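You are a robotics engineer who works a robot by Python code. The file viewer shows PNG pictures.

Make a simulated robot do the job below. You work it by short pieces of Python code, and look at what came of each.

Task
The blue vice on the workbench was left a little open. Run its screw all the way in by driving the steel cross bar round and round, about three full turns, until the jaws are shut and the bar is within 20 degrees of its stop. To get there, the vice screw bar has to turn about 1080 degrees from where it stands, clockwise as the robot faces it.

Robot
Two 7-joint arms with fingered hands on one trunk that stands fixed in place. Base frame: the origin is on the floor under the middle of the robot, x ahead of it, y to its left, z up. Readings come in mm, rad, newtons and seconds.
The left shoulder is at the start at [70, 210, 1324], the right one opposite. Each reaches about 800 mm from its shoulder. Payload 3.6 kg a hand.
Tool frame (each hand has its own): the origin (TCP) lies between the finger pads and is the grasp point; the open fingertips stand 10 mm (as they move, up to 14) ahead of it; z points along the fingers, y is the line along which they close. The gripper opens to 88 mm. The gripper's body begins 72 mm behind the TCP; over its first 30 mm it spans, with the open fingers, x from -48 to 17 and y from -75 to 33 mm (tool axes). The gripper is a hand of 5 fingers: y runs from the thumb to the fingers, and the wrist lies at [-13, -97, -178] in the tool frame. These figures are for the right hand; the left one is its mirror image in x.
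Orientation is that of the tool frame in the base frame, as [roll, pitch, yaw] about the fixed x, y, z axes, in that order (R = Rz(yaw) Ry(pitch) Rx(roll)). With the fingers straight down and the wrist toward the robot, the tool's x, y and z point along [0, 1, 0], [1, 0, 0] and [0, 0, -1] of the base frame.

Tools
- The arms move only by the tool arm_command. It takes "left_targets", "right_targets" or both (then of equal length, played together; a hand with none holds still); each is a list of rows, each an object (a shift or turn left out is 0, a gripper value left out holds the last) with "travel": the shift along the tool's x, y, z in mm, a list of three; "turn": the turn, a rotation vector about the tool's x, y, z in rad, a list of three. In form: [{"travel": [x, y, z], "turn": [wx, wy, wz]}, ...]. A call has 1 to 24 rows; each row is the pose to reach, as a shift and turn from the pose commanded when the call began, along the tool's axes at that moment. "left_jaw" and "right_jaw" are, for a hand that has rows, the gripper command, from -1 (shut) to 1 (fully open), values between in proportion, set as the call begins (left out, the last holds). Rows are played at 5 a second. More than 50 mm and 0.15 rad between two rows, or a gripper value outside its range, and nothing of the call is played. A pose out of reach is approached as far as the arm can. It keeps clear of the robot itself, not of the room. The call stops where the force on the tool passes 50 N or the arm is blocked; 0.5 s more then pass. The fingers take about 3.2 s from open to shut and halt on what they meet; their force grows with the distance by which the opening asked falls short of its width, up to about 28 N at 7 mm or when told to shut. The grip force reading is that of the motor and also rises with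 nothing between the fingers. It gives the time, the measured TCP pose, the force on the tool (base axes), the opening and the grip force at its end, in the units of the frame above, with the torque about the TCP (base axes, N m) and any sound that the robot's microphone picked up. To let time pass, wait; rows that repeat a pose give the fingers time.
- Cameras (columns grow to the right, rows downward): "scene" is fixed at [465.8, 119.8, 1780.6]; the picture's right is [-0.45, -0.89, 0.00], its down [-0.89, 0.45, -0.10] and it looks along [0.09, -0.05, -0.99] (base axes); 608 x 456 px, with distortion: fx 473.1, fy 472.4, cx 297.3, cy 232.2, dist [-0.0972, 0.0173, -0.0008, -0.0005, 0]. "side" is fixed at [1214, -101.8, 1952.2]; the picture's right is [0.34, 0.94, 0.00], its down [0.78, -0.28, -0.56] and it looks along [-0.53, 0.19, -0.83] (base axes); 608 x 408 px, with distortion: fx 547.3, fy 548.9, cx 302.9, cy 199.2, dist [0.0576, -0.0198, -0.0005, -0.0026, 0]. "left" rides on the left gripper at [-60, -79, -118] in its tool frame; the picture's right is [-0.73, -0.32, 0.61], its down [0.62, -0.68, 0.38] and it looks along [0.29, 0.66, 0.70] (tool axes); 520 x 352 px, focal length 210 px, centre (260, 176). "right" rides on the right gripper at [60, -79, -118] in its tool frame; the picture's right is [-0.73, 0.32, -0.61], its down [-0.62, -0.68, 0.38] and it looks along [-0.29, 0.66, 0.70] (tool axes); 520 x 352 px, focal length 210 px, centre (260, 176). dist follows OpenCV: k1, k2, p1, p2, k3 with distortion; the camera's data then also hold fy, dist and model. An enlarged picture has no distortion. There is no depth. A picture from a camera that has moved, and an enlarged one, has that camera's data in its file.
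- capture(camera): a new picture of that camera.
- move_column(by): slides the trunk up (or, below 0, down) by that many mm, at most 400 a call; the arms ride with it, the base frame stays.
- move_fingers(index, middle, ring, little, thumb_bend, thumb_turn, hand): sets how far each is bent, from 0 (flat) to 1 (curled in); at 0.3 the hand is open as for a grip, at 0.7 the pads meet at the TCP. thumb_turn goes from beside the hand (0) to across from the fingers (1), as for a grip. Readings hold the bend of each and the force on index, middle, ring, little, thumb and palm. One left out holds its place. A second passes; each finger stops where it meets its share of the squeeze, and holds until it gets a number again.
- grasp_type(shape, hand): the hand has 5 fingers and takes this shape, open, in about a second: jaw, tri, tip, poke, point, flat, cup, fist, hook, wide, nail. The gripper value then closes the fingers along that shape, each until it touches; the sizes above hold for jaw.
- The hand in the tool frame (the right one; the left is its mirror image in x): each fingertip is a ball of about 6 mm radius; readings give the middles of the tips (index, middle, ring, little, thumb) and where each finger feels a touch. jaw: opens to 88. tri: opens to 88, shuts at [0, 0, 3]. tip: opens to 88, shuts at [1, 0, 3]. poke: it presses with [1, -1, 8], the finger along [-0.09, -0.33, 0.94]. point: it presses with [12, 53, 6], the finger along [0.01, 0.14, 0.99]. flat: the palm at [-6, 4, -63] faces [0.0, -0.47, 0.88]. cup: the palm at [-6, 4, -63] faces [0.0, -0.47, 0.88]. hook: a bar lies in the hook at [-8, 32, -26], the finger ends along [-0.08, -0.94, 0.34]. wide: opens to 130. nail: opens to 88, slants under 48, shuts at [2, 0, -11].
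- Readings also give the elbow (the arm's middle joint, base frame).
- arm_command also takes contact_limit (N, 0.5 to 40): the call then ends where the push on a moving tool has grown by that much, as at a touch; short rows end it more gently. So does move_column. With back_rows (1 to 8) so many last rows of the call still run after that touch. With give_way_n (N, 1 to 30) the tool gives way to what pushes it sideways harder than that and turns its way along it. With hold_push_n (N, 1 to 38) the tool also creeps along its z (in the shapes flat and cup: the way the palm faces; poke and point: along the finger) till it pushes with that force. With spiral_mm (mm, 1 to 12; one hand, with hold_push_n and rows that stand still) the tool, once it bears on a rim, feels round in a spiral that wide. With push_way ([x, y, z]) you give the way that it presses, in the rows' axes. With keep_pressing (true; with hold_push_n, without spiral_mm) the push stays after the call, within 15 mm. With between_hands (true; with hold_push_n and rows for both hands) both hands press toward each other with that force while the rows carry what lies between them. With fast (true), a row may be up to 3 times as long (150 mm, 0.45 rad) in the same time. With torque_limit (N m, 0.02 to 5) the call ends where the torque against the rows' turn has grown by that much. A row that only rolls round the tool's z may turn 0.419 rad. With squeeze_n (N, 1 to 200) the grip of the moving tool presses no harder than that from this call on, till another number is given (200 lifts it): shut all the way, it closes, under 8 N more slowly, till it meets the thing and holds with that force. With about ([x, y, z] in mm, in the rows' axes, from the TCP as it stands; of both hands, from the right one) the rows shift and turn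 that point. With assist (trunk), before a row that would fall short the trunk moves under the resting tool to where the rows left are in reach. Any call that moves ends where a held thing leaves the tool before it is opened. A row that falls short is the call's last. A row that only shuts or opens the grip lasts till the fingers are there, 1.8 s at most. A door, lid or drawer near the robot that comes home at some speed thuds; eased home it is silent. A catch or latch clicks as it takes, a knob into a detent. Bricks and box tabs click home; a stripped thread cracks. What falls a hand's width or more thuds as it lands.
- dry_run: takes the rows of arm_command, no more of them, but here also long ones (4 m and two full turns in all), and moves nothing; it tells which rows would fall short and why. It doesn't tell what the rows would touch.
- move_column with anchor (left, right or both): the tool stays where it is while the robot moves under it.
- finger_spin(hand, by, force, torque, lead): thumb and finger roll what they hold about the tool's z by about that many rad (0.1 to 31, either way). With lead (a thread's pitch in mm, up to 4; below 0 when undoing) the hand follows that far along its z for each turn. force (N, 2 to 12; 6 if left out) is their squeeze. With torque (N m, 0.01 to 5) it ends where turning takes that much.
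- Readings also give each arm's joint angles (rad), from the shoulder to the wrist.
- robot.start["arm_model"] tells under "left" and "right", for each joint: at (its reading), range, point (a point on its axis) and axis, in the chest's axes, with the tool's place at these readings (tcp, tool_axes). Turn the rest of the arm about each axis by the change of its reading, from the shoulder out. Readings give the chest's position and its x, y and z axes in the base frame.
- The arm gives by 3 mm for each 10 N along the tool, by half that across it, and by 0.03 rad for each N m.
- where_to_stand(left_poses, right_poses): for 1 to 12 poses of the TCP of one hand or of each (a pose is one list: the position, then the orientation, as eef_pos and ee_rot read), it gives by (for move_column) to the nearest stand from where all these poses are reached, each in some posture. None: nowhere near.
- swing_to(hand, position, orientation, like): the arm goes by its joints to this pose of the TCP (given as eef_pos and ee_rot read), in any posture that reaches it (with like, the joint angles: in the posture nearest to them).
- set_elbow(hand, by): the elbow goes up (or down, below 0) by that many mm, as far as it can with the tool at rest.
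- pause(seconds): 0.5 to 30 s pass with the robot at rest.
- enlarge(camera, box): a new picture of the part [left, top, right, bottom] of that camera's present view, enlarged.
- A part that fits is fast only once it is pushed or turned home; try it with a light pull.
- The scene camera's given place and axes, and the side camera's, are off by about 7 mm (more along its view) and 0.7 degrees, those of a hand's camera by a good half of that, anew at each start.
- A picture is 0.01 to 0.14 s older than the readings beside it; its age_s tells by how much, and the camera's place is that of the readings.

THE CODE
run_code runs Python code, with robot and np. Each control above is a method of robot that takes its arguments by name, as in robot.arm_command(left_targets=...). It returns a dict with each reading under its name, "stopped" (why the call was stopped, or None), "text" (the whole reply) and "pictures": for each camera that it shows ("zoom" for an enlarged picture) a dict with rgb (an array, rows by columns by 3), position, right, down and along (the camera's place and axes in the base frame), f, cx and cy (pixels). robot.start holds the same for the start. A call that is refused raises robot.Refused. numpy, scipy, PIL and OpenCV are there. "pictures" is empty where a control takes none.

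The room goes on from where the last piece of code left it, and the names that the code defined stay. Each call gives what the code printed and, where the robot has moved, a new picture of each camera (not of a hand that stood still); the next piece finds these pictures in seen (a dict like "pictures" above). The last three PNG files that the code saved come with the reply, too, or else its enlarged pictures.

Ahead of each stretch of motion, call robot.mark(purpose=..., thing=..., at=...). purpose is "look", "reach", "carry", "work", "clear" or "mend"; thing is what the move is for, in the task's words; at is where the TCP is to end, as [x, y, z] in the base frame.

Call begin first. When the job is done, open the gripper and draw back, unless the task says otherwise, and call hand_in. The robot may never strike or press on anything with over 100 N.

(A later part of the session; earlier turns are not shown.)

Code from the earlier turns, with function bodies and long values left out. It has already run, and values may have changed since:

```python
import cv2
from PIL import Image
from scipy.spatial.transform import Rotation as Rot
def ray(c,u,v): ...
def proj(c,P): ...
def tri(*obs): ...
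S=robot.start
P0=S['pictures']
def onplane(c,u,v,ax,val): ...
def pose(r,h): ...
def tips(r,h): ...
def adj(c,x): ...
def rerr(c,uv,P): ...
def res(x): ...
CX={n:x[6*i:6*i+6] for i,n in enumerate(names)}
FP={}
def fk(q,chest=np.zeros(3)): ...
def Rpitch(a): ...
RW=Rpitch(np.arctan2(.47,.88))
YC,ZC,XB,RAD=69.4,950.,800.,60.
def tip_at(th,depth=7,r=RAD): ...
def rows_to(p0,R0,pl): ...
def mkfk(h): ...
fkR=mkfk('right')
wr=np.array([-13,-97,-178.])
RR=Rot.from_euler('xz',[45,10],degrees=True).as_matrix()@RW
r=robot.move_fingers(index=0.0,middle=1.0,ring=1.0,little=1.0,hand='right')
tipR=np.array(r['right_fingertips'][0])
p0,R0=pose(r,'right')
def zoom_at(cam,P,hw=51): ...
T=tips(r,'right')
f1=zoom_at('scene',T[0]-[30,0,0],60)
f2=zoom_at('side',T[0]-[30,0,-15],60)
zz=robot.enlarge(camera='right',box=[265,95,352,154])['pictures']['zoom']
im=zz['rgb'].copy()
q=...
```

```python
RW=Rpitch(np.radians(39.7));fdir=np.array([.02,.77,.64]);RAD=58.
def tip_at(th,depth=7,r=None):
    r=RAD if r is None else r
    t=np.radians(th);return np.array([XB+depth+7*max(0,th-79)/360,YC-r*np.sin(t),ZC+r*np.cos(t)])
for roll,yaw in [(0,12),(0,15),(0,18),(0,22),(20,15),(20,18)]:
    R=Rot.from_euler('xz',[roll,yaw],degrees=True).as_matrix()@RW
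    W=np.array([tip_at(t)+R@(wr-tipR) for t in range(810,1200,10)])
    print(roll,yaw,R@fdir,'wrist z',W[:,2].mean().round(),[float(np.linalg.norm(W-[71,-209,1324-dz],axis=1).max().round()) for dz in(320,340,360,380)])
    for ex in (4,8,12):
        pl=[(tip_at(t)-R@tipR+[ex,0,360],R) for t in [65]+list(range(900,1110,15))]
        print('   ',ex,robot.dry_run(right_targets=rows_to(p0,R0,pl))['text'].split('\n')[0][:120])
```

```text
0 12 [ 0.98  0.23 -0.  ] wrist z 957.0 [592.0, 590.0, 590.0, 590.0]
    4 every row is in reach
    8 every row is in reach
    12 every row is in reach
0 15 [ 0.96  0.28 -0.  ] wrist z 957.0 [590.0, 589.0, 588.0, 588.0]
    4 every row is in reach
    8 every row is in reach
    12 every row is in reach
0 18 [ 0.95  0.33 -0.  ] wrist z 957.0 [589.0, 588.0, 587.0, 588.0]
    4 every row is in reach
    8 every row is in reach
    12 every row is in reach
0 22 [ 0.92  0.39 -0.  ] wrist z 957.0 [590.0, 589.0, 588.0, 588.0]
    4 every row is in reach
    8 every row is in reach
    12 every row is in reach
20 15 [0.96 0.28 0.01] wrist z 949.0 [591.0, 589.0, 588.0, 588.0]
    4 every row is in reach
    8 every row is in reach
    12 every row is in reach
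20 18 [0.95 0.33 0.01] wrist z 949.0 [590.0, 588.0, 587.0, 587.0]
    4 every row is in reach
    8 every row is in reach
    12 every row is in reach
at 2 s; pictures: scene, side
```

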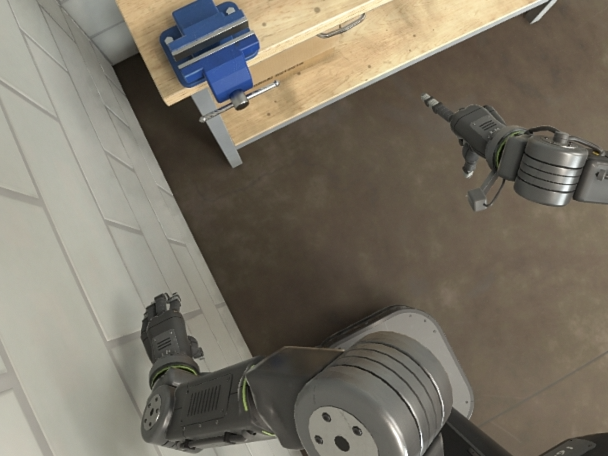

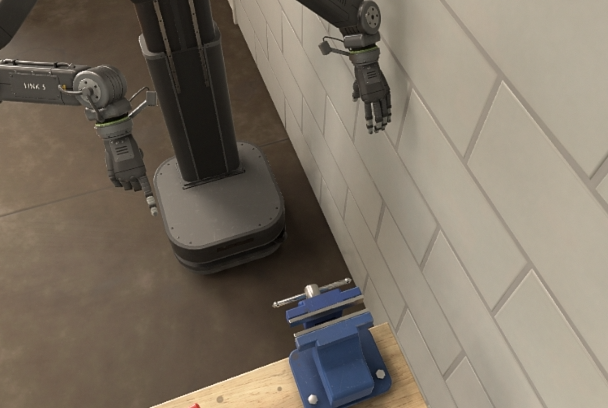

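```python
RR=Rot.from_euler('z',12,degrees=True).as_matrix()@RW
def show(r):
    p,R=pose(r,'right')
    print('t',r['time'],'stop',r['stopped'],'tcp',p,'tip',tips(r,'right')[0],'tiptool',r['right_fingertips'][0],'F',r['right_force'],r.get('right_mean force'),'T',r['right_wrist_torque'],'ff',r['right_finger forces'],'bend',r['right_bend'][0],'q',r['right_joint angles'],'chest',r['chest position'],'roterr',Rot.from_matrix(R@RR.T).as_rotvec().round(3).tolist())
pS=tip_at(62,depth=-28)-RR@tipR
robot.mark(purpose='reach',thing='steel cross bar of the vice',at=[float(v) for v in pS])
r=robot.move_column(by=-170);show(r)
p0,R0=pose(r,'right');w=Rot.from_matrix(R0.T@RR).as_rotvec()
N=11;ss=[(1-np.cos(np.pi*(i+1)/N))/2 for i in range(N)]
rows=rows_to(p0,R0,[(p0+(pS-p0)*s,R0@Rot.from_rotvec(w*s).as_matrix()) for s in ss])
d=robot.dry_run(right_targets=rows)['text'];print(d)
if d.startswith('every'):
    r=robot.arm_command(right_targets=rows);show(r)
    r=robot.move_column(by=968-r['chest position'][2],anchor='right');show(r)
    T=tips(r,'right')
    f1=zoom_at('scene',[790,45,960]);f2=zoom_at('side',[790,55,965])
    print(proj(f1,T[0]),proj(f2,T[0]))
```

```text
t 4.8 stop None tcp [ 536.1 -182.8  909.2] tip [ 617.37 -172.7   928.72] tiptool [10.3, 81.2, -19.7] F [-0.1, -0.2, 0.3] None T [-0.03, -0.01, 0.01] ff [0.0, 0.1, 0.0, 0.0, 0.0, 0.1] bend 0.0 q [1.082, 0.885, -1.192, 1.997, 0.73, -1.354, 1.068] chest [3.2, -0.5, 1155.7] roterr [-0.069, 0.693, -0.202]
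every row is in reach
right fingertips at the last pose, as now bent (base frame): [[773.0, 19.0, 977.0], [694.0, -16.0, 943.0], [691.0, -29.0, 945.0], [692.0, -39.0, 948.0], [690.0, -9.0, 877.0]]
t 8.2 stop None tcp [727.2  -1.2 909. ] tip [773.72  19.82 975.95] tiptool [10.3, 81.2, -19.7] F [0.4, -0.7, 0.5] None T [0.03, -0.01, -0.03] ff [0.1, 0.0, 0.1, 0.0, 0.1, 0.1] bend 0.0 q [1.049, 0.257, -1.253, 1.21, -0.202, -0.689, 1.326] chest [3.0, -0.2, 1153.3] roterr [-0.006, -0.001, 0.004]
t 11.6 stop None tcp [727.1  -1.2 911.1] tip [773.62  19.82 978.05] tiptool [10.3, 81.2, -19.7] F [0.2, -0.5, -0.5] None T [0.04, -0.02, 0.0] ff [0.0, 0.1, 0.1, 0.0, 0.0, 0.1] bend 0.0 q [1.386, 0.316, -1.225, 1.382, 0.272, -0.922, 1.052] chest [3.0, 0.5, 969.0] roterr [-0.006, -0.001, 0.004]
[402.98 221.96] [190.28 183.94]
at 12 s; pictures: scene, right, left, side, 071_zoom.png, 072_zoom.png
```

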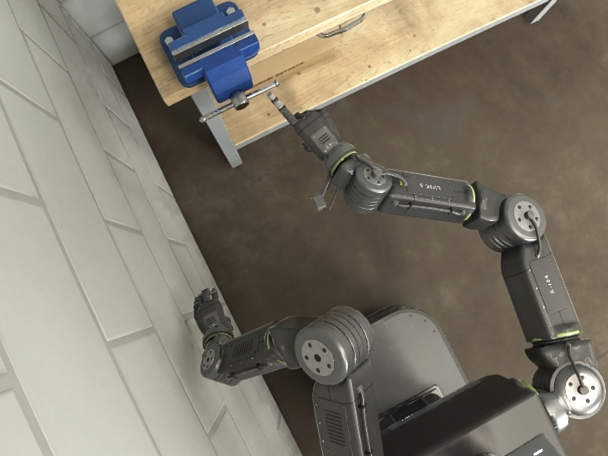

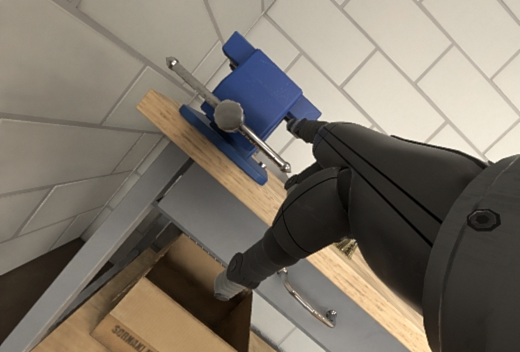

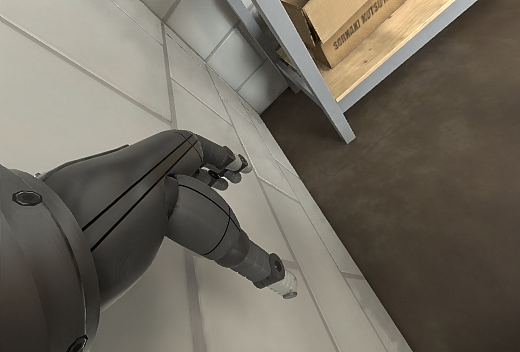

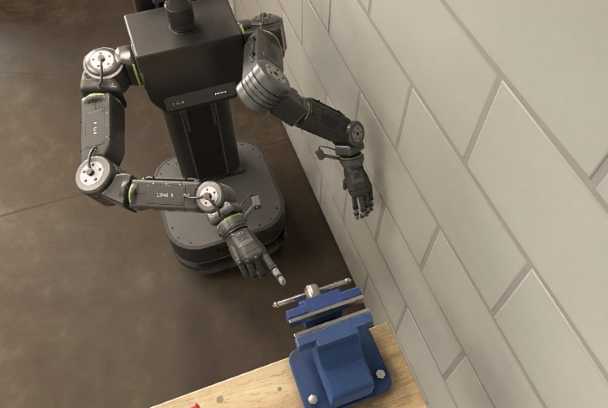

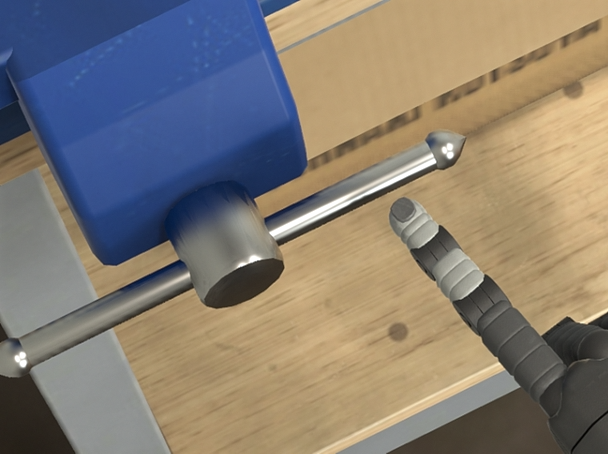

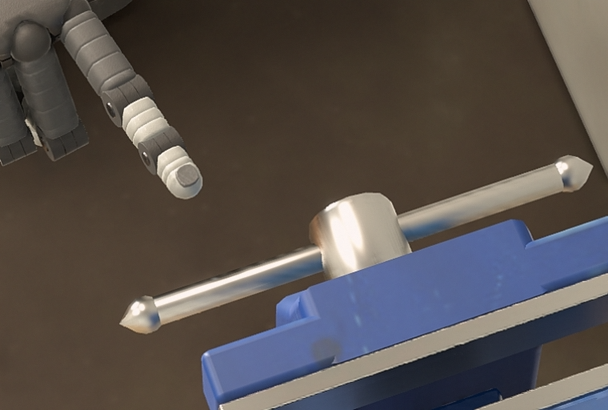

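```python
p,R=pose(r,'right')
P,e=tri((f1,408,217),(f2,184,180));print('tip seen',P,e,'reported',T[0],'tool',R.T@(P-p))
P,e=tri((f1,403,209),(f2,188,175));print('nail',R.T@(P-p),e)
print('Rtip',tri((f1,466,139),(f2,119,323)))
zz=robot.enlarge(camera='right',box=[130,40,340,182])['pictures']['zoom']
im=np.array(Image.fromarray(zz['rgb']).resize((1040,704)))
for k in ['Rtip','Ltip','Rball','Lball','hub']:
    q=proj(zz,FP[k]);print(k,q*2);cv2.circle(im,(int(q[0]*2),int(q[1]*2)),3,(255,0,0),-1)
q=proj(zz,T[0]);cv2.circle(im,(int(q[0]*2),int(q[1]*2)),3,(0,255,0),-1)
Image.fromarray(im).save('a.png')
```

```text
tip seen [773.05  18.11 981.09] [0.1, 0.1] reported [773.62  19.82 978.05] tool [  8.73  82.43 -22.62]
nail [  9.48  86.57 -25.72] [0.0, 0.0]
Rtip (array([799.72, -14.03, 949.13]), [0.3, 0.3])
Rtip [800.13 663.34]
Ltip [195.67 100.65]
Rball [773.39 637.59]
Lball [227.56 128.44]
hub [499.52 381.61]
at 12 s; pictures: a.png
```

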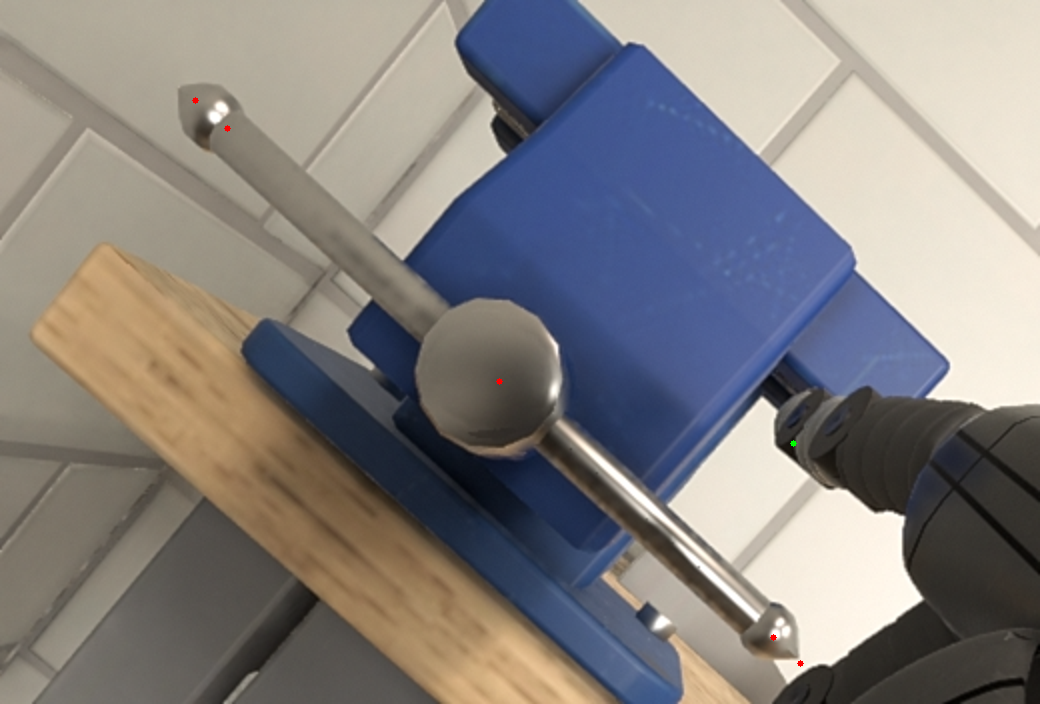

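```python
tipR=np.array([10.,82.,-21.3]);YC,ZC=70.,950.
pc,Rc=pose(r,'right')
def play(tp,**kw):
    global pc,Rc
    pl=[(t-RR@tipR,RR) for t in tp]
    r=robot.arm_command(right_targets=rows_to(pc,Rc,pl),**kw)
    pc,Rc=pl[-1];show(r);print('   err',pose(r,'right')[0]-pc,[l for l in r['text'].split('\n') if 'sound' in l or 'touch' in l or 'hear' in l])
    return r
def look():
    global f1,f2,zz
    f1=zoom_at('scene',[835,70,970],70);f2=zoom_at('side',[835,70,985],62)
robot.mark(purpose='work',thing='steel cross bar of the vice',at=[float(v) for v in tip_at(170)-RR@tipR])
tp=[tip_at(62,-22),tip_at(62,-10),tip_at(63,1),tip_at(67,7)]+[tip_at(t) for t in (73,79,85,92,100,110,120,130,140,150,159,166,170)]
r=play(tp);look()
```

```text
t 15.6 stop None tcp [763.8  37.6 823.2] tip [809.12  59.04 895.96] tiptool [12.6, 83.9, -24.7] F [1.4, -3.2, 1.1] None T [0.22, 0.08, -0.12] ff [3.1, 0.0, 0.0, 0.1, 0.1, 0.1] bend 0.0 q [1.267, 0.105, -1.237, 1.026, 0.049, -0.716, 1.164] chest [3.4, 0.1, 968.5] roterr [0.011, 0.002, -0.005]
   err [ 1.36 -2.26 -0.91] ['right_touch: [[16.0, 78.8, -27.9], -, -, -, -]']
at 16 s; pictures: scene, right, side, 076_zoom.png, 077_zoom.png
```

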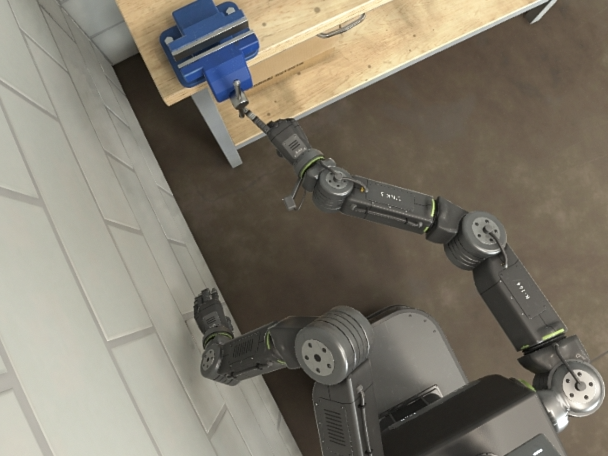

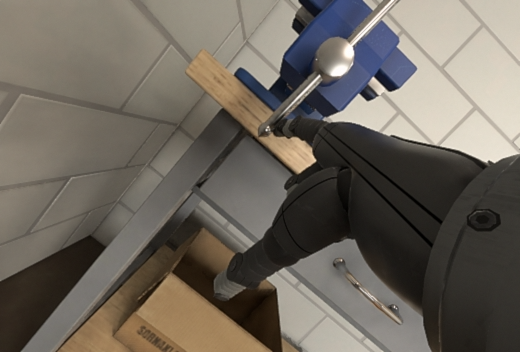

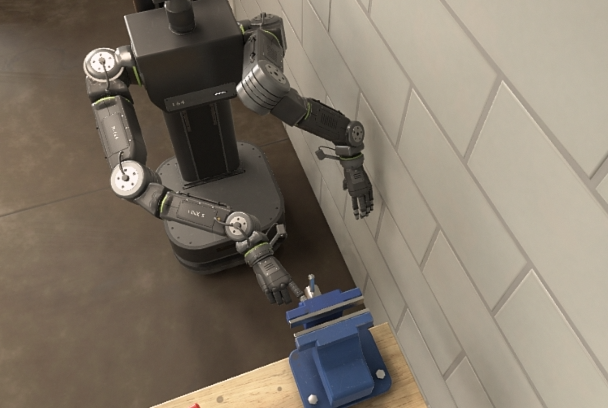

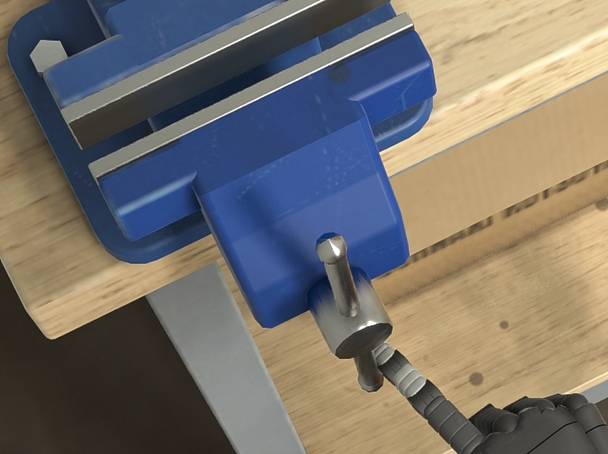

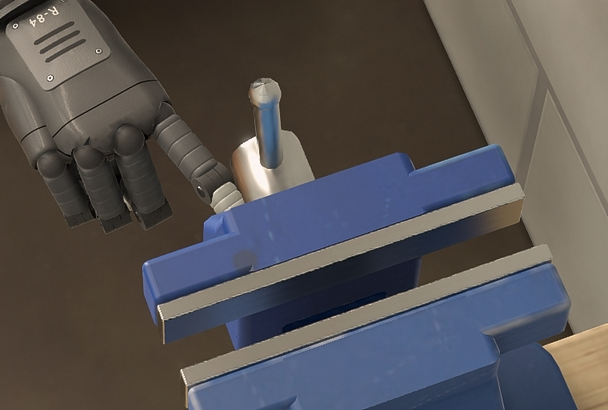

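```python
p,R=pose(r,'right');print('touch',p+R@np.array([16.0,78.8,-27.9]))
print('movL',tri((f1,88,165),(f2,524,195)),'movR',tri((f1,408,12),(f2,162,321)),'ball',tri((f1,331,250),(f2,264,93)))
robot.mark(purpose='work',thing='steel cross bar of the vice',at=[float(v) for v in tip_at(350)-RR@tipR])
r=play([tip_at(t) for t in [176]+list(range(188,345,12))+[350]]);look()
```

```text
touch [802.58  61.16 895.2 ]
movL (array([ 874.21,  140.09, 1028.39]), [0.2, 0.2]) movR (array([ 874.44,   -1.61, 1027.23]), [0.1, 0.1]) ball (array([ 800.96,   67.18, 1022.72]), [2.3, 2.3])
t 19.7 stop None tcp [764.6  58.6 937. ] tip [ 808.43   83.75 1004.38] tiptool [15.5, 80.1, -20.9] F [0.5, -0.3, -0.2] None T [-0.02, 0.02, -0.02] ff [0.0, 0.0, 0.0, 0.0, 0.0, 0.0] bend 0.0 q [1.59, 0.063, -1.426, 0.965, 0.407, -0.771, 1.131] chest [3.3, 0.7, 968.5] roterr [0.001, -0.003, -0.0]
   err [-1.34 -1.4  -1.35] []
at 20 s; pictures: scene, right, side, 080_zoom.png, 081_zoom.png
```

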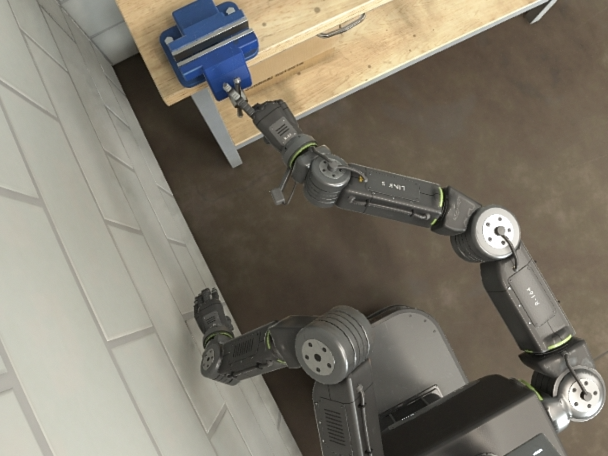

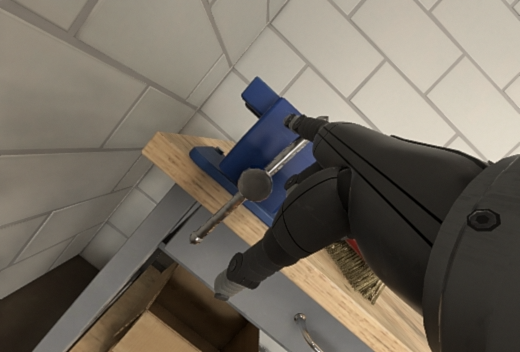

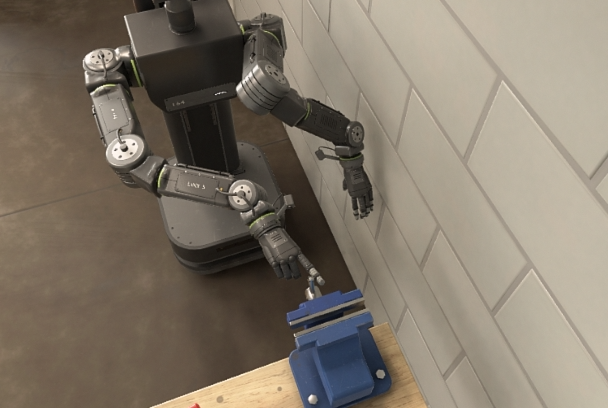

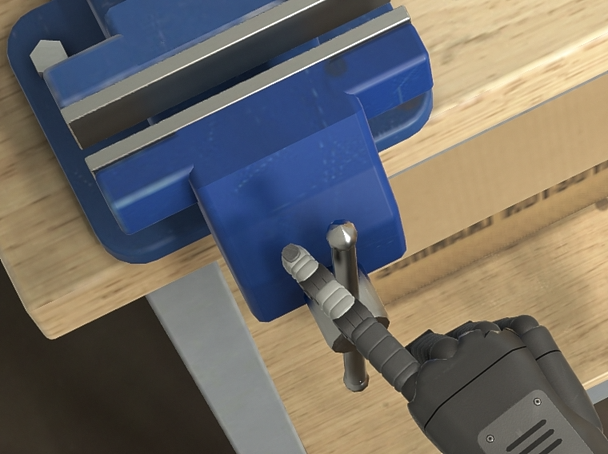

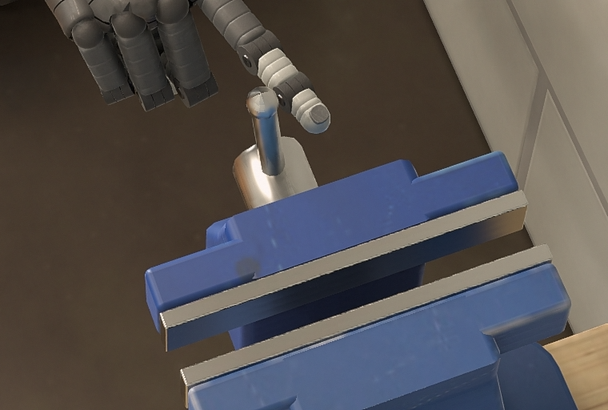

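```python
print('movL',tri((f1,85,158),(f2,527,202)),'movR',tri((f1,404,5),(f2,164,328)),'ball',tri((f1,342,237),(f2,262,102)),'tip',tri((f1,296,259),(f2,314,118)))
zz=robot.enlarge(camera='right',box=[170,70,350,250])['pictures']['zoom']
im=np.array(Image.fromarray(zz['rgb']).resize((1040,704)))
Image.fromarray(im).save('a.png')
for P in [[805.3,70,866.5],[794.5,70,950],[822.8,107,1013],[822.8,107,935],[822.8,33,935]]:print(P,proj(zz,P)*2)
```

```text
movL (array([ 877.22,  139.93, 1028.67]), [0.2, 0.2]) movR (array([ 877.44,   -1.63, 1027.79]), [0.2, 0.2]) ball (array([ 804.06,   62.98, 1023.53]), [0.2, 0.2]) tip (array([ 810.67,   82.28, 1008.89]), [0.4, 0.4])
[805.3, 70, 866.5] [275.11 699.74]
[794.5, 70, 950] [505.69 457.49]
[822.8, 107, 1013] [571.2 139.8]
[822.8, 107, 935] [358.44 380.74]
[822.8, 33, 935] [576.51 573.79]
at 20 s; pictures: a.png
```

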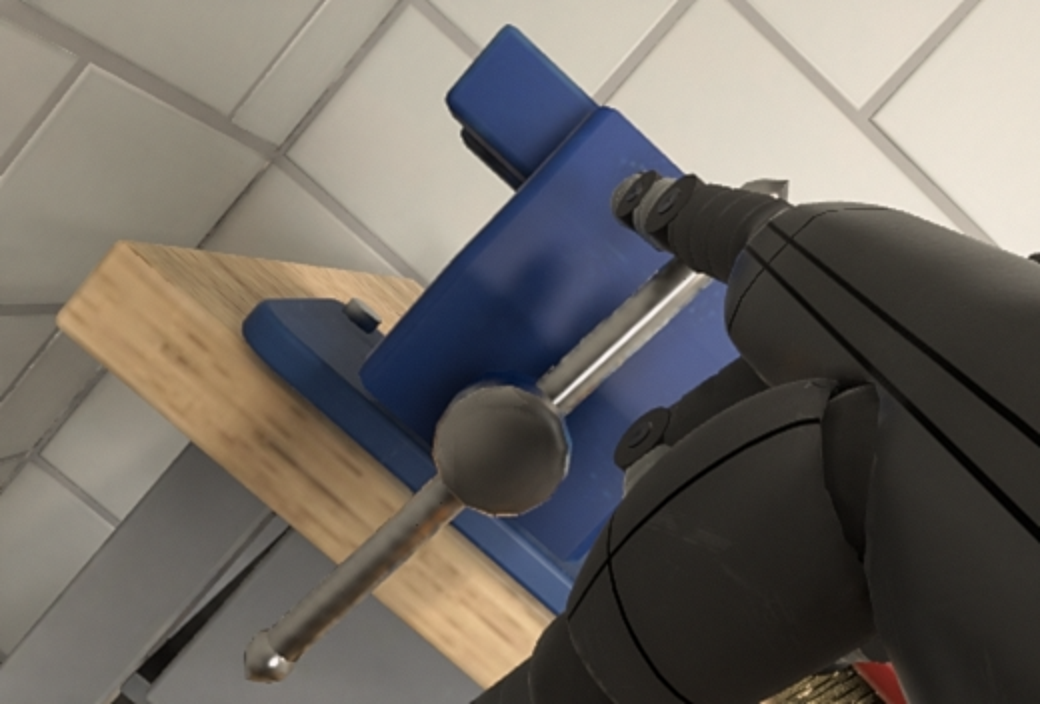

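```python
def tip_at(th,depth=8.3,r=None):
    r=RAD if r is None else r
    t=np.radians(th);return np.array([XB+depth+6*max(0,th-79)/360,YC-r*np.sin(t),ZC+r*np.cos(t)])
robot.mark(purpose='work',thing='steel cross bar of the vice',at=[float(v) for v in tip_at(710)-RR@tipR])
r=play([tip_at(t) for t in range(365,711,15)]);look()
```

```text
t 25.1 stop None tcp [773.1  60.7 937.3] tip [ 819.51   74.   1014.1 ] tiptool [3.0, 86.2, -28.1] F [-1.3, 1.9, 0.2] None T [-0.15, -0.01, 0.09] ff [1.7, 0.1, 0.0, 0.1, 0.1, 0.0] bend 0.0 q [1.606, 0.038, -1.456, 0.902, 0.435, -0.731, 1.124] chest [3.3, 0.9, 968.8] roterr [-0.002, -0.003, 0.003]
   err [ 0.61  0.7  -1.05] ['right_touch: [[-0.4, 74.7, -34.7], -, -, -, -]']
at 25 s; pictures: scene, right, side, 085_zoom.png, 086_zoom.png
```

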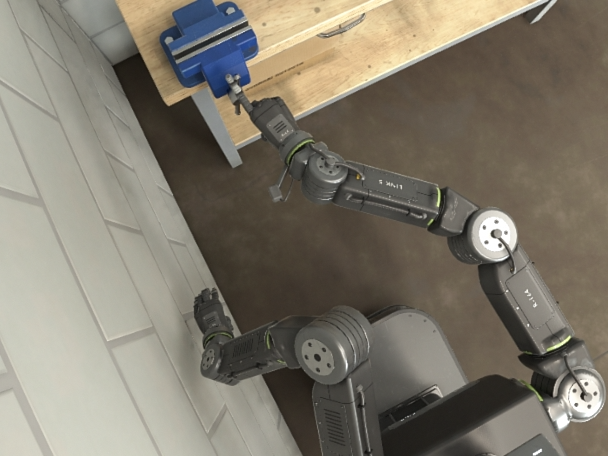

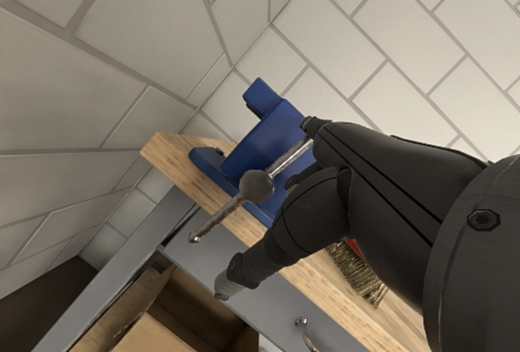

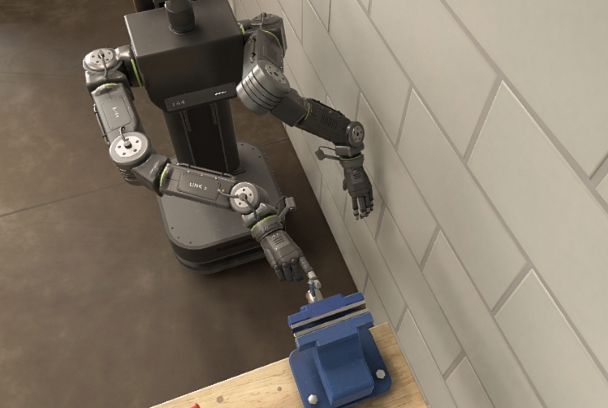

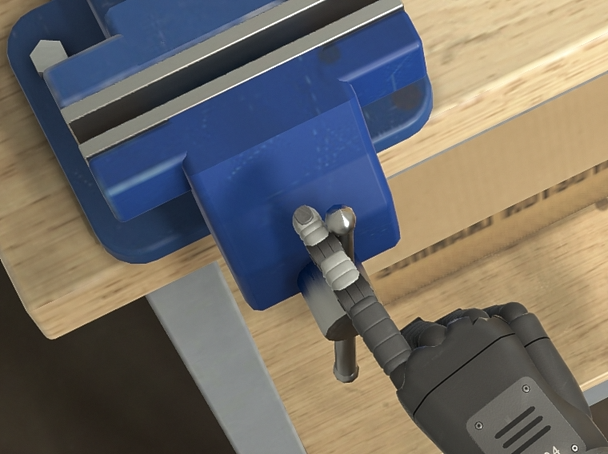

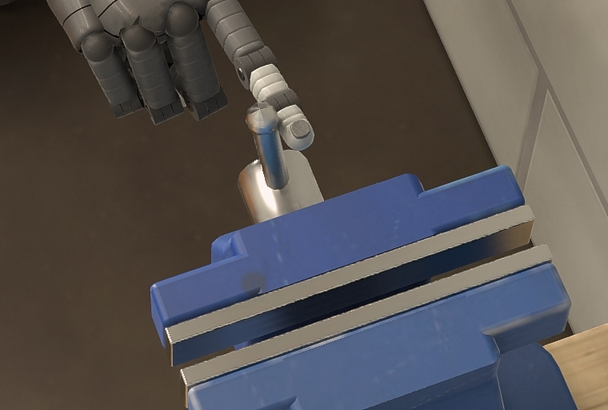

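```python
print('movL',tri((f1,78,145),(f2,534,217)),'ball',tri((f1,340,221),(f2,261,118)),'tip',tri((f1,307,222),(f2,298,134)))
RAD=56.
robot.mark(purpose='work',thing='steel cross bar of the vice',at=[float(v) for v in tip_at(1070)-RR@tipR])
r=play([tip_at(t,7.8) for t in range(725,1071,15)])
def look():
    global f1,f2
    f1=zoom_at('scene',[860,70,985],70);f2=zoom_at('side',[835,70,985],62)
look()
```

```text
movL (array([ 883.45,  140.07, 1028.46]), [0.2, 0.2]) ball (array([ 810.24,   60.54, 1023.62]), [0.4, 0.4]) tip (array([ 818.58,   72.25, 1017.81]), [0.2, 0.2])
t 30.6 stop None tcp [777.9  59.8 934.4] tip [825.3   71.56 999.48] tiptool [1.3, 79.2, -18.6] F [-0.9, 1.8, 1.0] None T [-0.13, -0.1, 0.08] ff [2.0, 0.0, 0.0, 0.0, 0.1, 0.1] bend 0.03 q [1.614, 0.017, -1.466, 0.846, 0.457, -0.698, 1.11] chest [2.8, 0.8, 964.8] roterr [-0.003, -0.004, 0.002]
   err [-0.09  0.15 -1.98] ['right_touch: [[-2.5, 72.1, -25.6], -, -, -, -]']
at 31 s; pictures: scene, right, side, 089_zoom.png, 090_zoom.png
```

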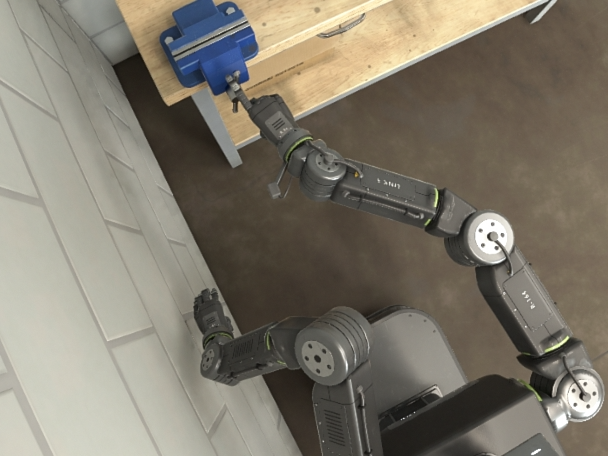

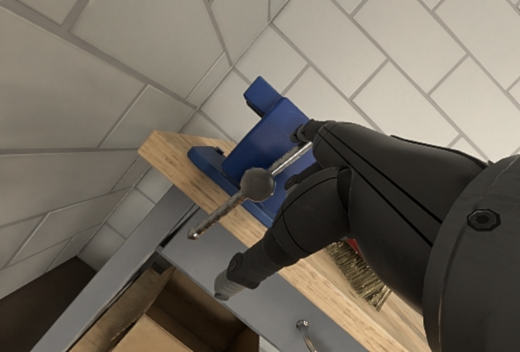

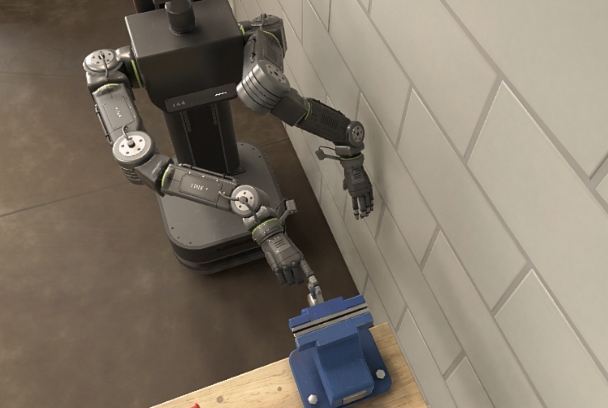

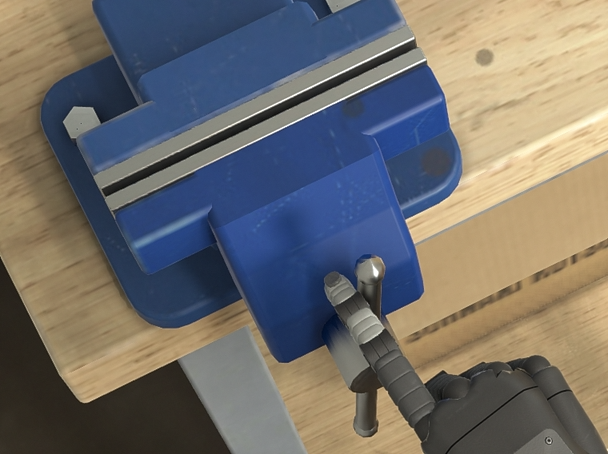

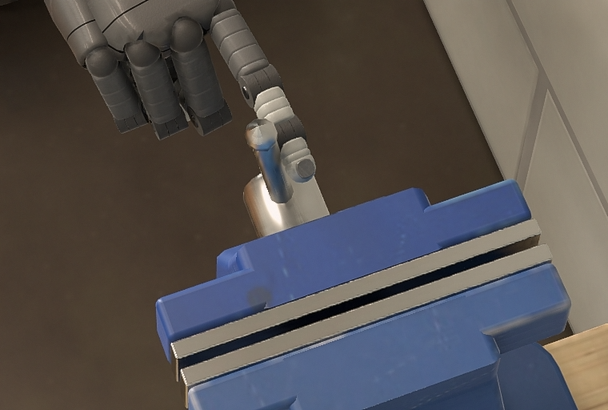

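```python
print('movL',tri((f1,105,197),(f2,541,233)),'fixL',tri((f1,99,188),(f2,547,245)),'ball',tri((f1,370,270),(f2,261,134)))
robot.mark(purpose='work',thing='steel cross bar of the vice',at=[float(v) for v in tip_at(1165)-RR@tipR])
RAD=57.
r=play([tip_at(t,8.3) for t in np.linspace(1075.5,1202,24)],contact_limit=6)
print(r['text'])
def ang(P): return np.degrees(np.arctan2(YC-P[1],P[2]-ZC))%360,np.hypot(YC-P[1],P[2]-ZC)
p,R=pose(r,'right');print('nominal',ang(p+R@tipR),'actual',ang(tips(r,'right')[0]))
look()
```

```text
movL (array([ 889.91,  139.89, 1028.11]), [0.0, 0.0]) fixL (array([ 894.74,  140.34, 1027.48]), [0.1, 0.1]) ball (array([ 816.34,   57.99, 1023.63]), [0.1, 0.1])
t 35.5 stop stopped in row 19 (right hand): the force on the tool changed by as much as was asked; the commanded pose now lies on the row's line, as far along as the tool got tcp [781.4  -7.5 884.9] tip [825.57  14.75 958.03] tiptool [13.1, 83.8, -24.5] F [0.5, 0.3, 0.6] None T [0.01, -0.03, 0.0] ff [0.5, 0.0, 0.0, 0.1, 0.0, 0.0] bend 0.0 q [1.494, 0.229, -1.449, 1.052, 0.316, -0.661, 1.196] chest [4.2, -0.0, 967.5] roterr [0.01, -0.012, -0.0]
   err [ 0.71 -9.09 33.87] []
time: 35.5
left_eef_pos: [474.0, 312.0, 685.3]
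left_ee_rot: [-3.138, -0.001, 1.57]
left_force: [-0.5, -0.8, -1.1]
left_wrist_torque: [0.0, 0.02, -0.01]
left_opening: 87.3
left_grip_force: 0.0
left_shape: jaw
left_bend: [0.3, 0.3, 0.3, 0.3, 0.3, 0.97]
left_finger forces: [0.0, 0.1, 0.0, 0.0, 0.1, 0.0]
left_fingertips: [[-5.8, 49.6, 2.3], [8.9, 50.0, 3.6], [23.1, 50.5, -0.2], [36.0, 48.3, -15.9], [-0.1, -49.8, 1.4]]
left_joint angles: [1.995, -0.368, 2.426, 2.124, -0.778, -0.974, -2.108]
left_elbow: [344.6, 121.5, 1067.3]
right_eef_pos: [781.4, -7.5, 884.9]
right_ee_rot: [2.435, -0.007, 1.78]
right_force: [0.5, 0.3, 0.6]
right_wrist_torque: [0.01, -0.03, 0.0]
right_opening: 121.9
right_grip_force: 0.3
right_shape: fingers
right_bend: [0.0, 1.0, 1.0, 1.0, 0.3, 0.97]
right_finger forces: [0.5, 0.0, 0.0, 0.1, 0.0, 0.0]
right_fingertips: [[13.1, 83.8, -24.5], [-8.2, -6.2, -47.4], [-20.0, -9.4, -53.1], [-29.5, -8.3, -56.2], [0.3, -50.1, 1.1]]
right_joint angles: [1.494, 0.229, -1.449, 1.052, 0.316, -0.661, 1.196]
right_elbow: [374.5, -254.5, 949.5]
right joints allow a turn about the tool's z of: [1.047, -0.349]
trunk travel left (down, up): [-503.0, 437.0]
chest position: [4.2, -0.0, 967.5]
chest axes: [[1.0, 0.0, -0.0032], [0.0, 1.0, -0.0001], [0.0032, 0.0001, 1.0]]
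stopped in row 19 (right hand): the force on the tool changed by as much as was asked; the commanded pose now lies on the row's line, as far along as the tool got
nominal (np.float64(85.6634953917533), np.float64(58.28006404195953)) actual (np.float64(81.73005776417983), np.float64(55.83329031285393))
at 36 s; pictures: scene, right, side, 093_zoom.png, 094_zoom.png
```

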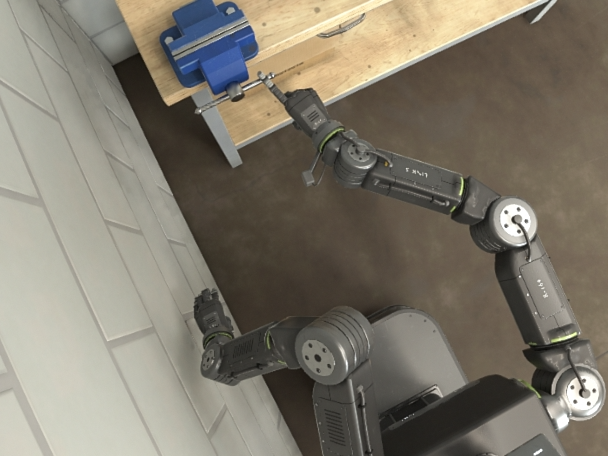

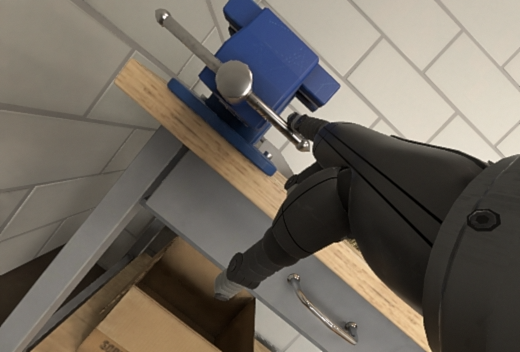

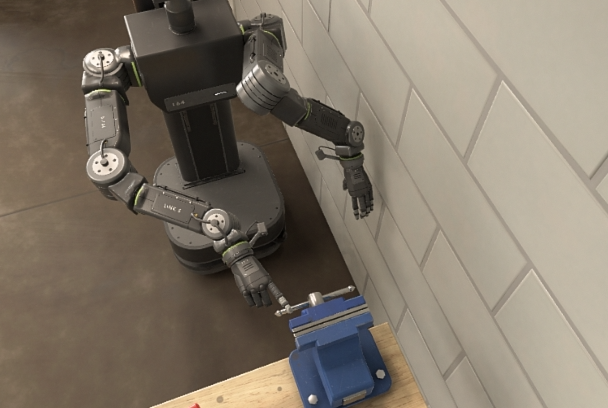

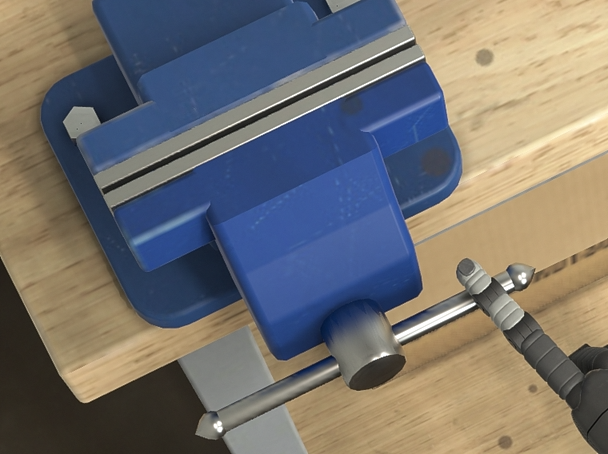

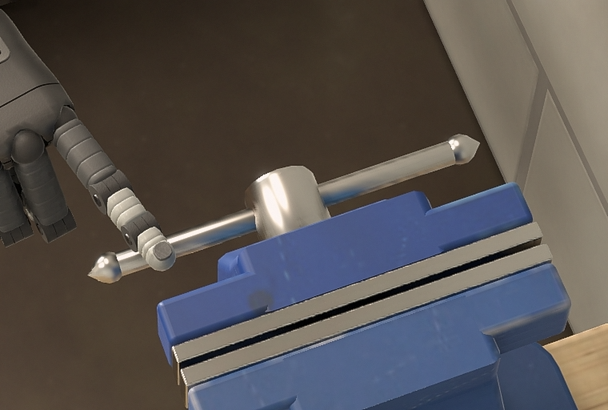

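```python
A=tri((f1,536,272),(f2,87,276));B=tri((f1,195,433),(f2,480,145));print(A,B)
d=A[0]-B[0];print('bar angle',np.degrees(np.arctan2(-d[1],d[2])))
print('movL',tri((f1,103,194),(f2,542,236)),'fixL',tri((f1,99,188),(f2,547,245)))
g1=zoom_at('scene',[892,70,1028],51);g2=zoom_at('side',[892,70,1028],51)
zz=robot.enlarge(camera='right',box=[130,0,370,170])['pictures']['zoom']
```

```text
(array([817.46, -14.13, 947.11]), [0.4, 0.4]) (array([818.88, 152.79, 949.27]), [0.2, 0.2])
bar angle 90.74013713880896
movL (array([ 891.22,  139.89, 1028.33]), [0.2, 0.2]) fixL (array([ 894.74,  140.34, 1027.48]), [0.1, 0.1])
at 36 s; pictures: 096_zoom.png, 097_zoom.png, 098_zoom.png
```

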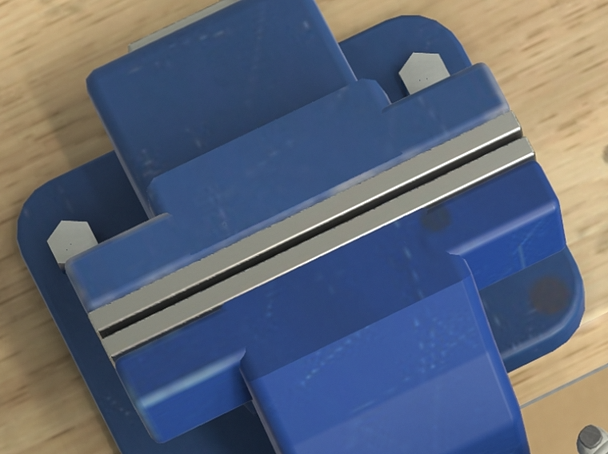

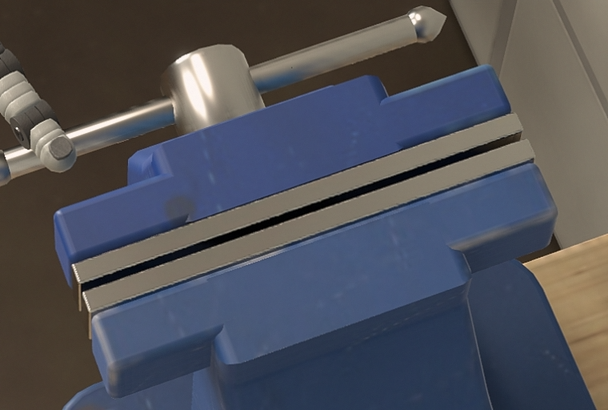

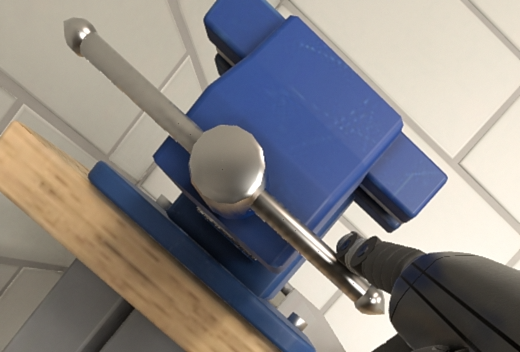

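```python
pc,Rc=pose(r,'right')
robot.mark(purpose='work',thing='steel cross bar of the vice',at=[float(v) for v in pc+[0,0,-5]])
t0=1165.7
pl=[(pc+tip_at(t0+2.5*(i+1))-tip_at(t0),Rc) for i in range(8)]
r=robot.arm_command(right_targets=rows_to(pc,Rc,pl),contact_limit=12);show(r)
print([l for l in r['text'].split('\n') if not l.startswith(('left','right_'))])
look()
```

```text
t 37.8 stop stopped in row 8 (right hand): the force on the tool changed by as much as was asked; the commanded pose now lies on the row's line, as far along as the tool got tcp [779.6  -6.9 877.7] tip [822.49  14.38 955.33] tiptool [12.0, 85.9, -28.2] F [3.5, -2.1, 9.5] None T [0.31, -0.07, -0.17] ff [9.7, 0.1, 0.1, 0.0, 0.0, 0.0] bend 0.0 q [1.47, 0.227, -1.438, 1.054, 0.276, -0.653, 1.208] chest [3.7, -0.3, 967.6] roterr [0.007, -0.021, 0.003]
['time: 37.8', "right joints allow a turn about the tool's z of: [1.222, -0.524]", 'trunk travel left (down, up): [-504.0, 436.0]', 'chest position: [3.7, -0.3, 967.6]', 'chest axes: [[1.0, -0.0005, -0.0026], [0.0005, 1.0, 0.0003], [0.0026, -0.0003, 1.0]]', "stopped in row 8 (right hand): the force on the tool changed by as much as was asked; the commanded pose now lies on the row's line, as far along as the tool got"]
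at 38 s; pictures: scene, right, side, 100_zoom.png, 101_zoom.png
```

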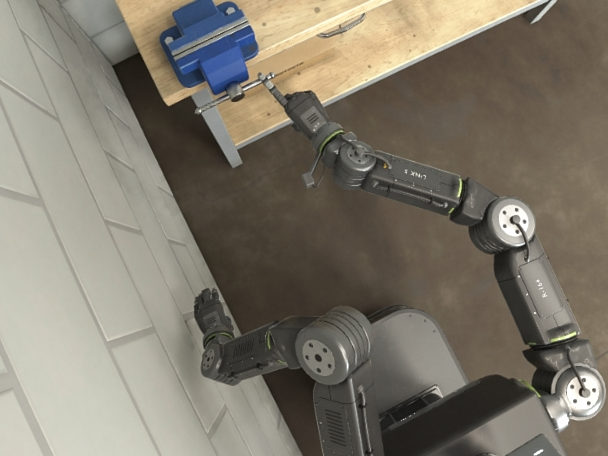

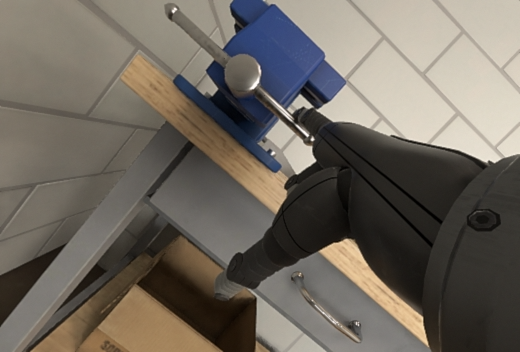

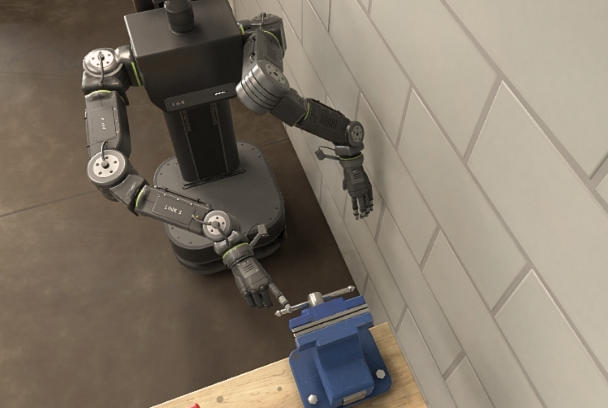

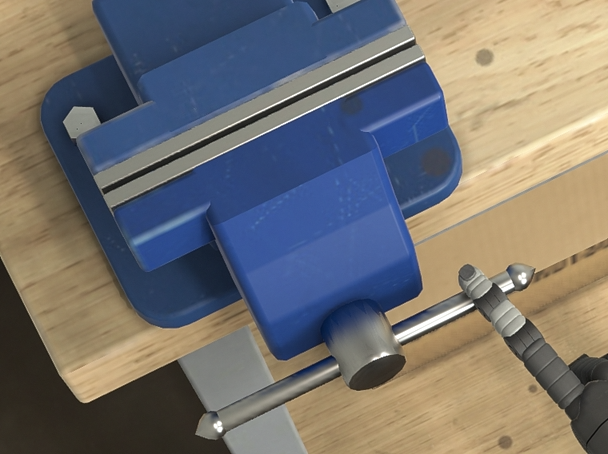

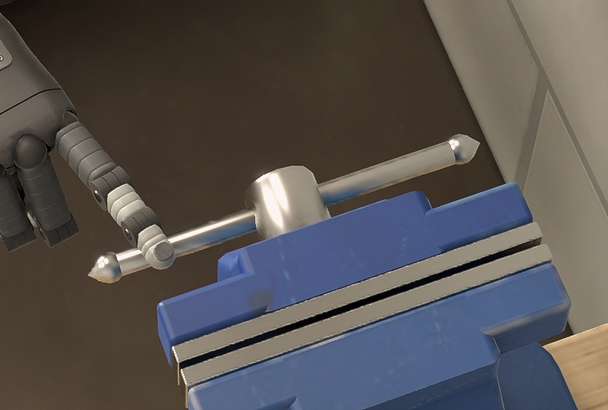

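```python
pc,Rc=pose(r,'right')
robot.mark(purpose='clear',thing='steel cross bar of the vice',at=[float(v) for v in pc+[-150,-45,25]])
pl=[(pc+np.array(d),Rc) for d in [(0,0,7),(-3,0,16),(-12,-2,22),(-30,-6,25),(-52,-11,25)]]
r=robot.arm_command(right_targets=rows_to(pc,Rc,pl));show(r)
pc,Rc=pose(r,'right')
pl=[(pc+np.array([-98,-34,0])*np.sin(np.pi/2*(i+1)/9),Rc) for i in range(9)]
r=robot.arm_command(right_targets=rows_to(pc,Rc,pl),right_jaw=1);show(r)
print(r['right_opening'],r['right_bend'],r['right_shape'])
look()
```

```text
t 39.4 stop None tcp [727.5 -15.9 899.8] tip [772.01   3.8  966.29] tiptool [9.7, 79.4, -19.8] F [-0.7, 1.0, -0.1] None T [0.0, 0.02, 0.01] ff [0.0, 0.0, 0.0, 0.1, 0.0, 0.1] bend 0.0 q [1.494, 0.386, -1.435, 1.408, 0.288, -0.853, 1.244] chest [4.5, -0.0, 967.6] roterr [0.0, -0.012, 0.004]
t 41.5 stop None tcp [628.  -51.6 899.1] tip [664.7  -38.57 929.31] tiptool [4.9, 49.0, 2.0] F [-0.1, 0.4, -0.6] None T [0.03, -0.03, 0.02] ff [0.1, 0.0, 0.0, 0.1, 0.0, 0.0] bend 0.32 q [1.45, 0.646, -1.407, 1.93, 0.25, -1.105, 1.319] chest [4.1, -0.3, 967.3] roterr [0.001, -0.012, 0.005]
80.7 [0.32, 0.3, 0.3, 0.34, 0.33, 0.97] jaw
at 42 s; pictures: scene, right, side, 105_zoom.png, 106_zoom.png
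```

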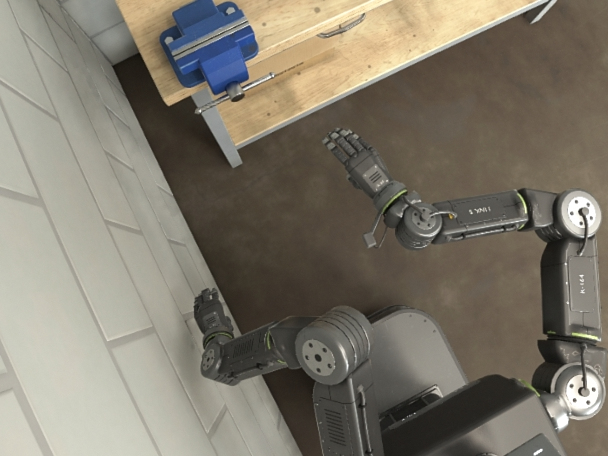

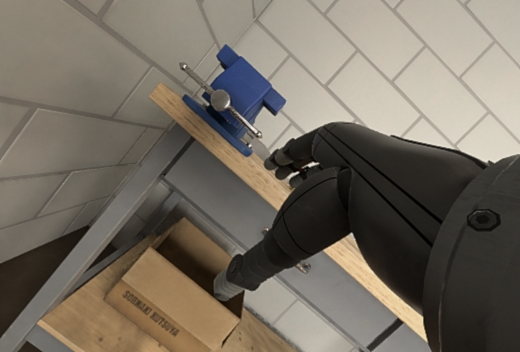

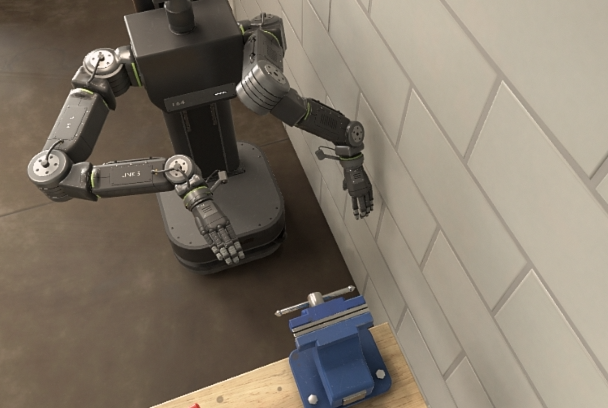

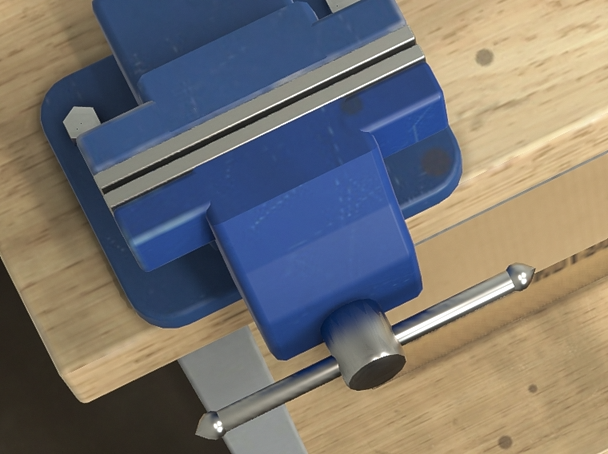

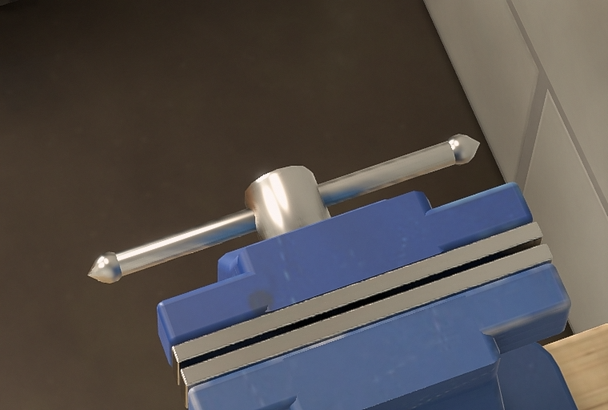

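Request:
hand_in()

```text
Handed in.
```

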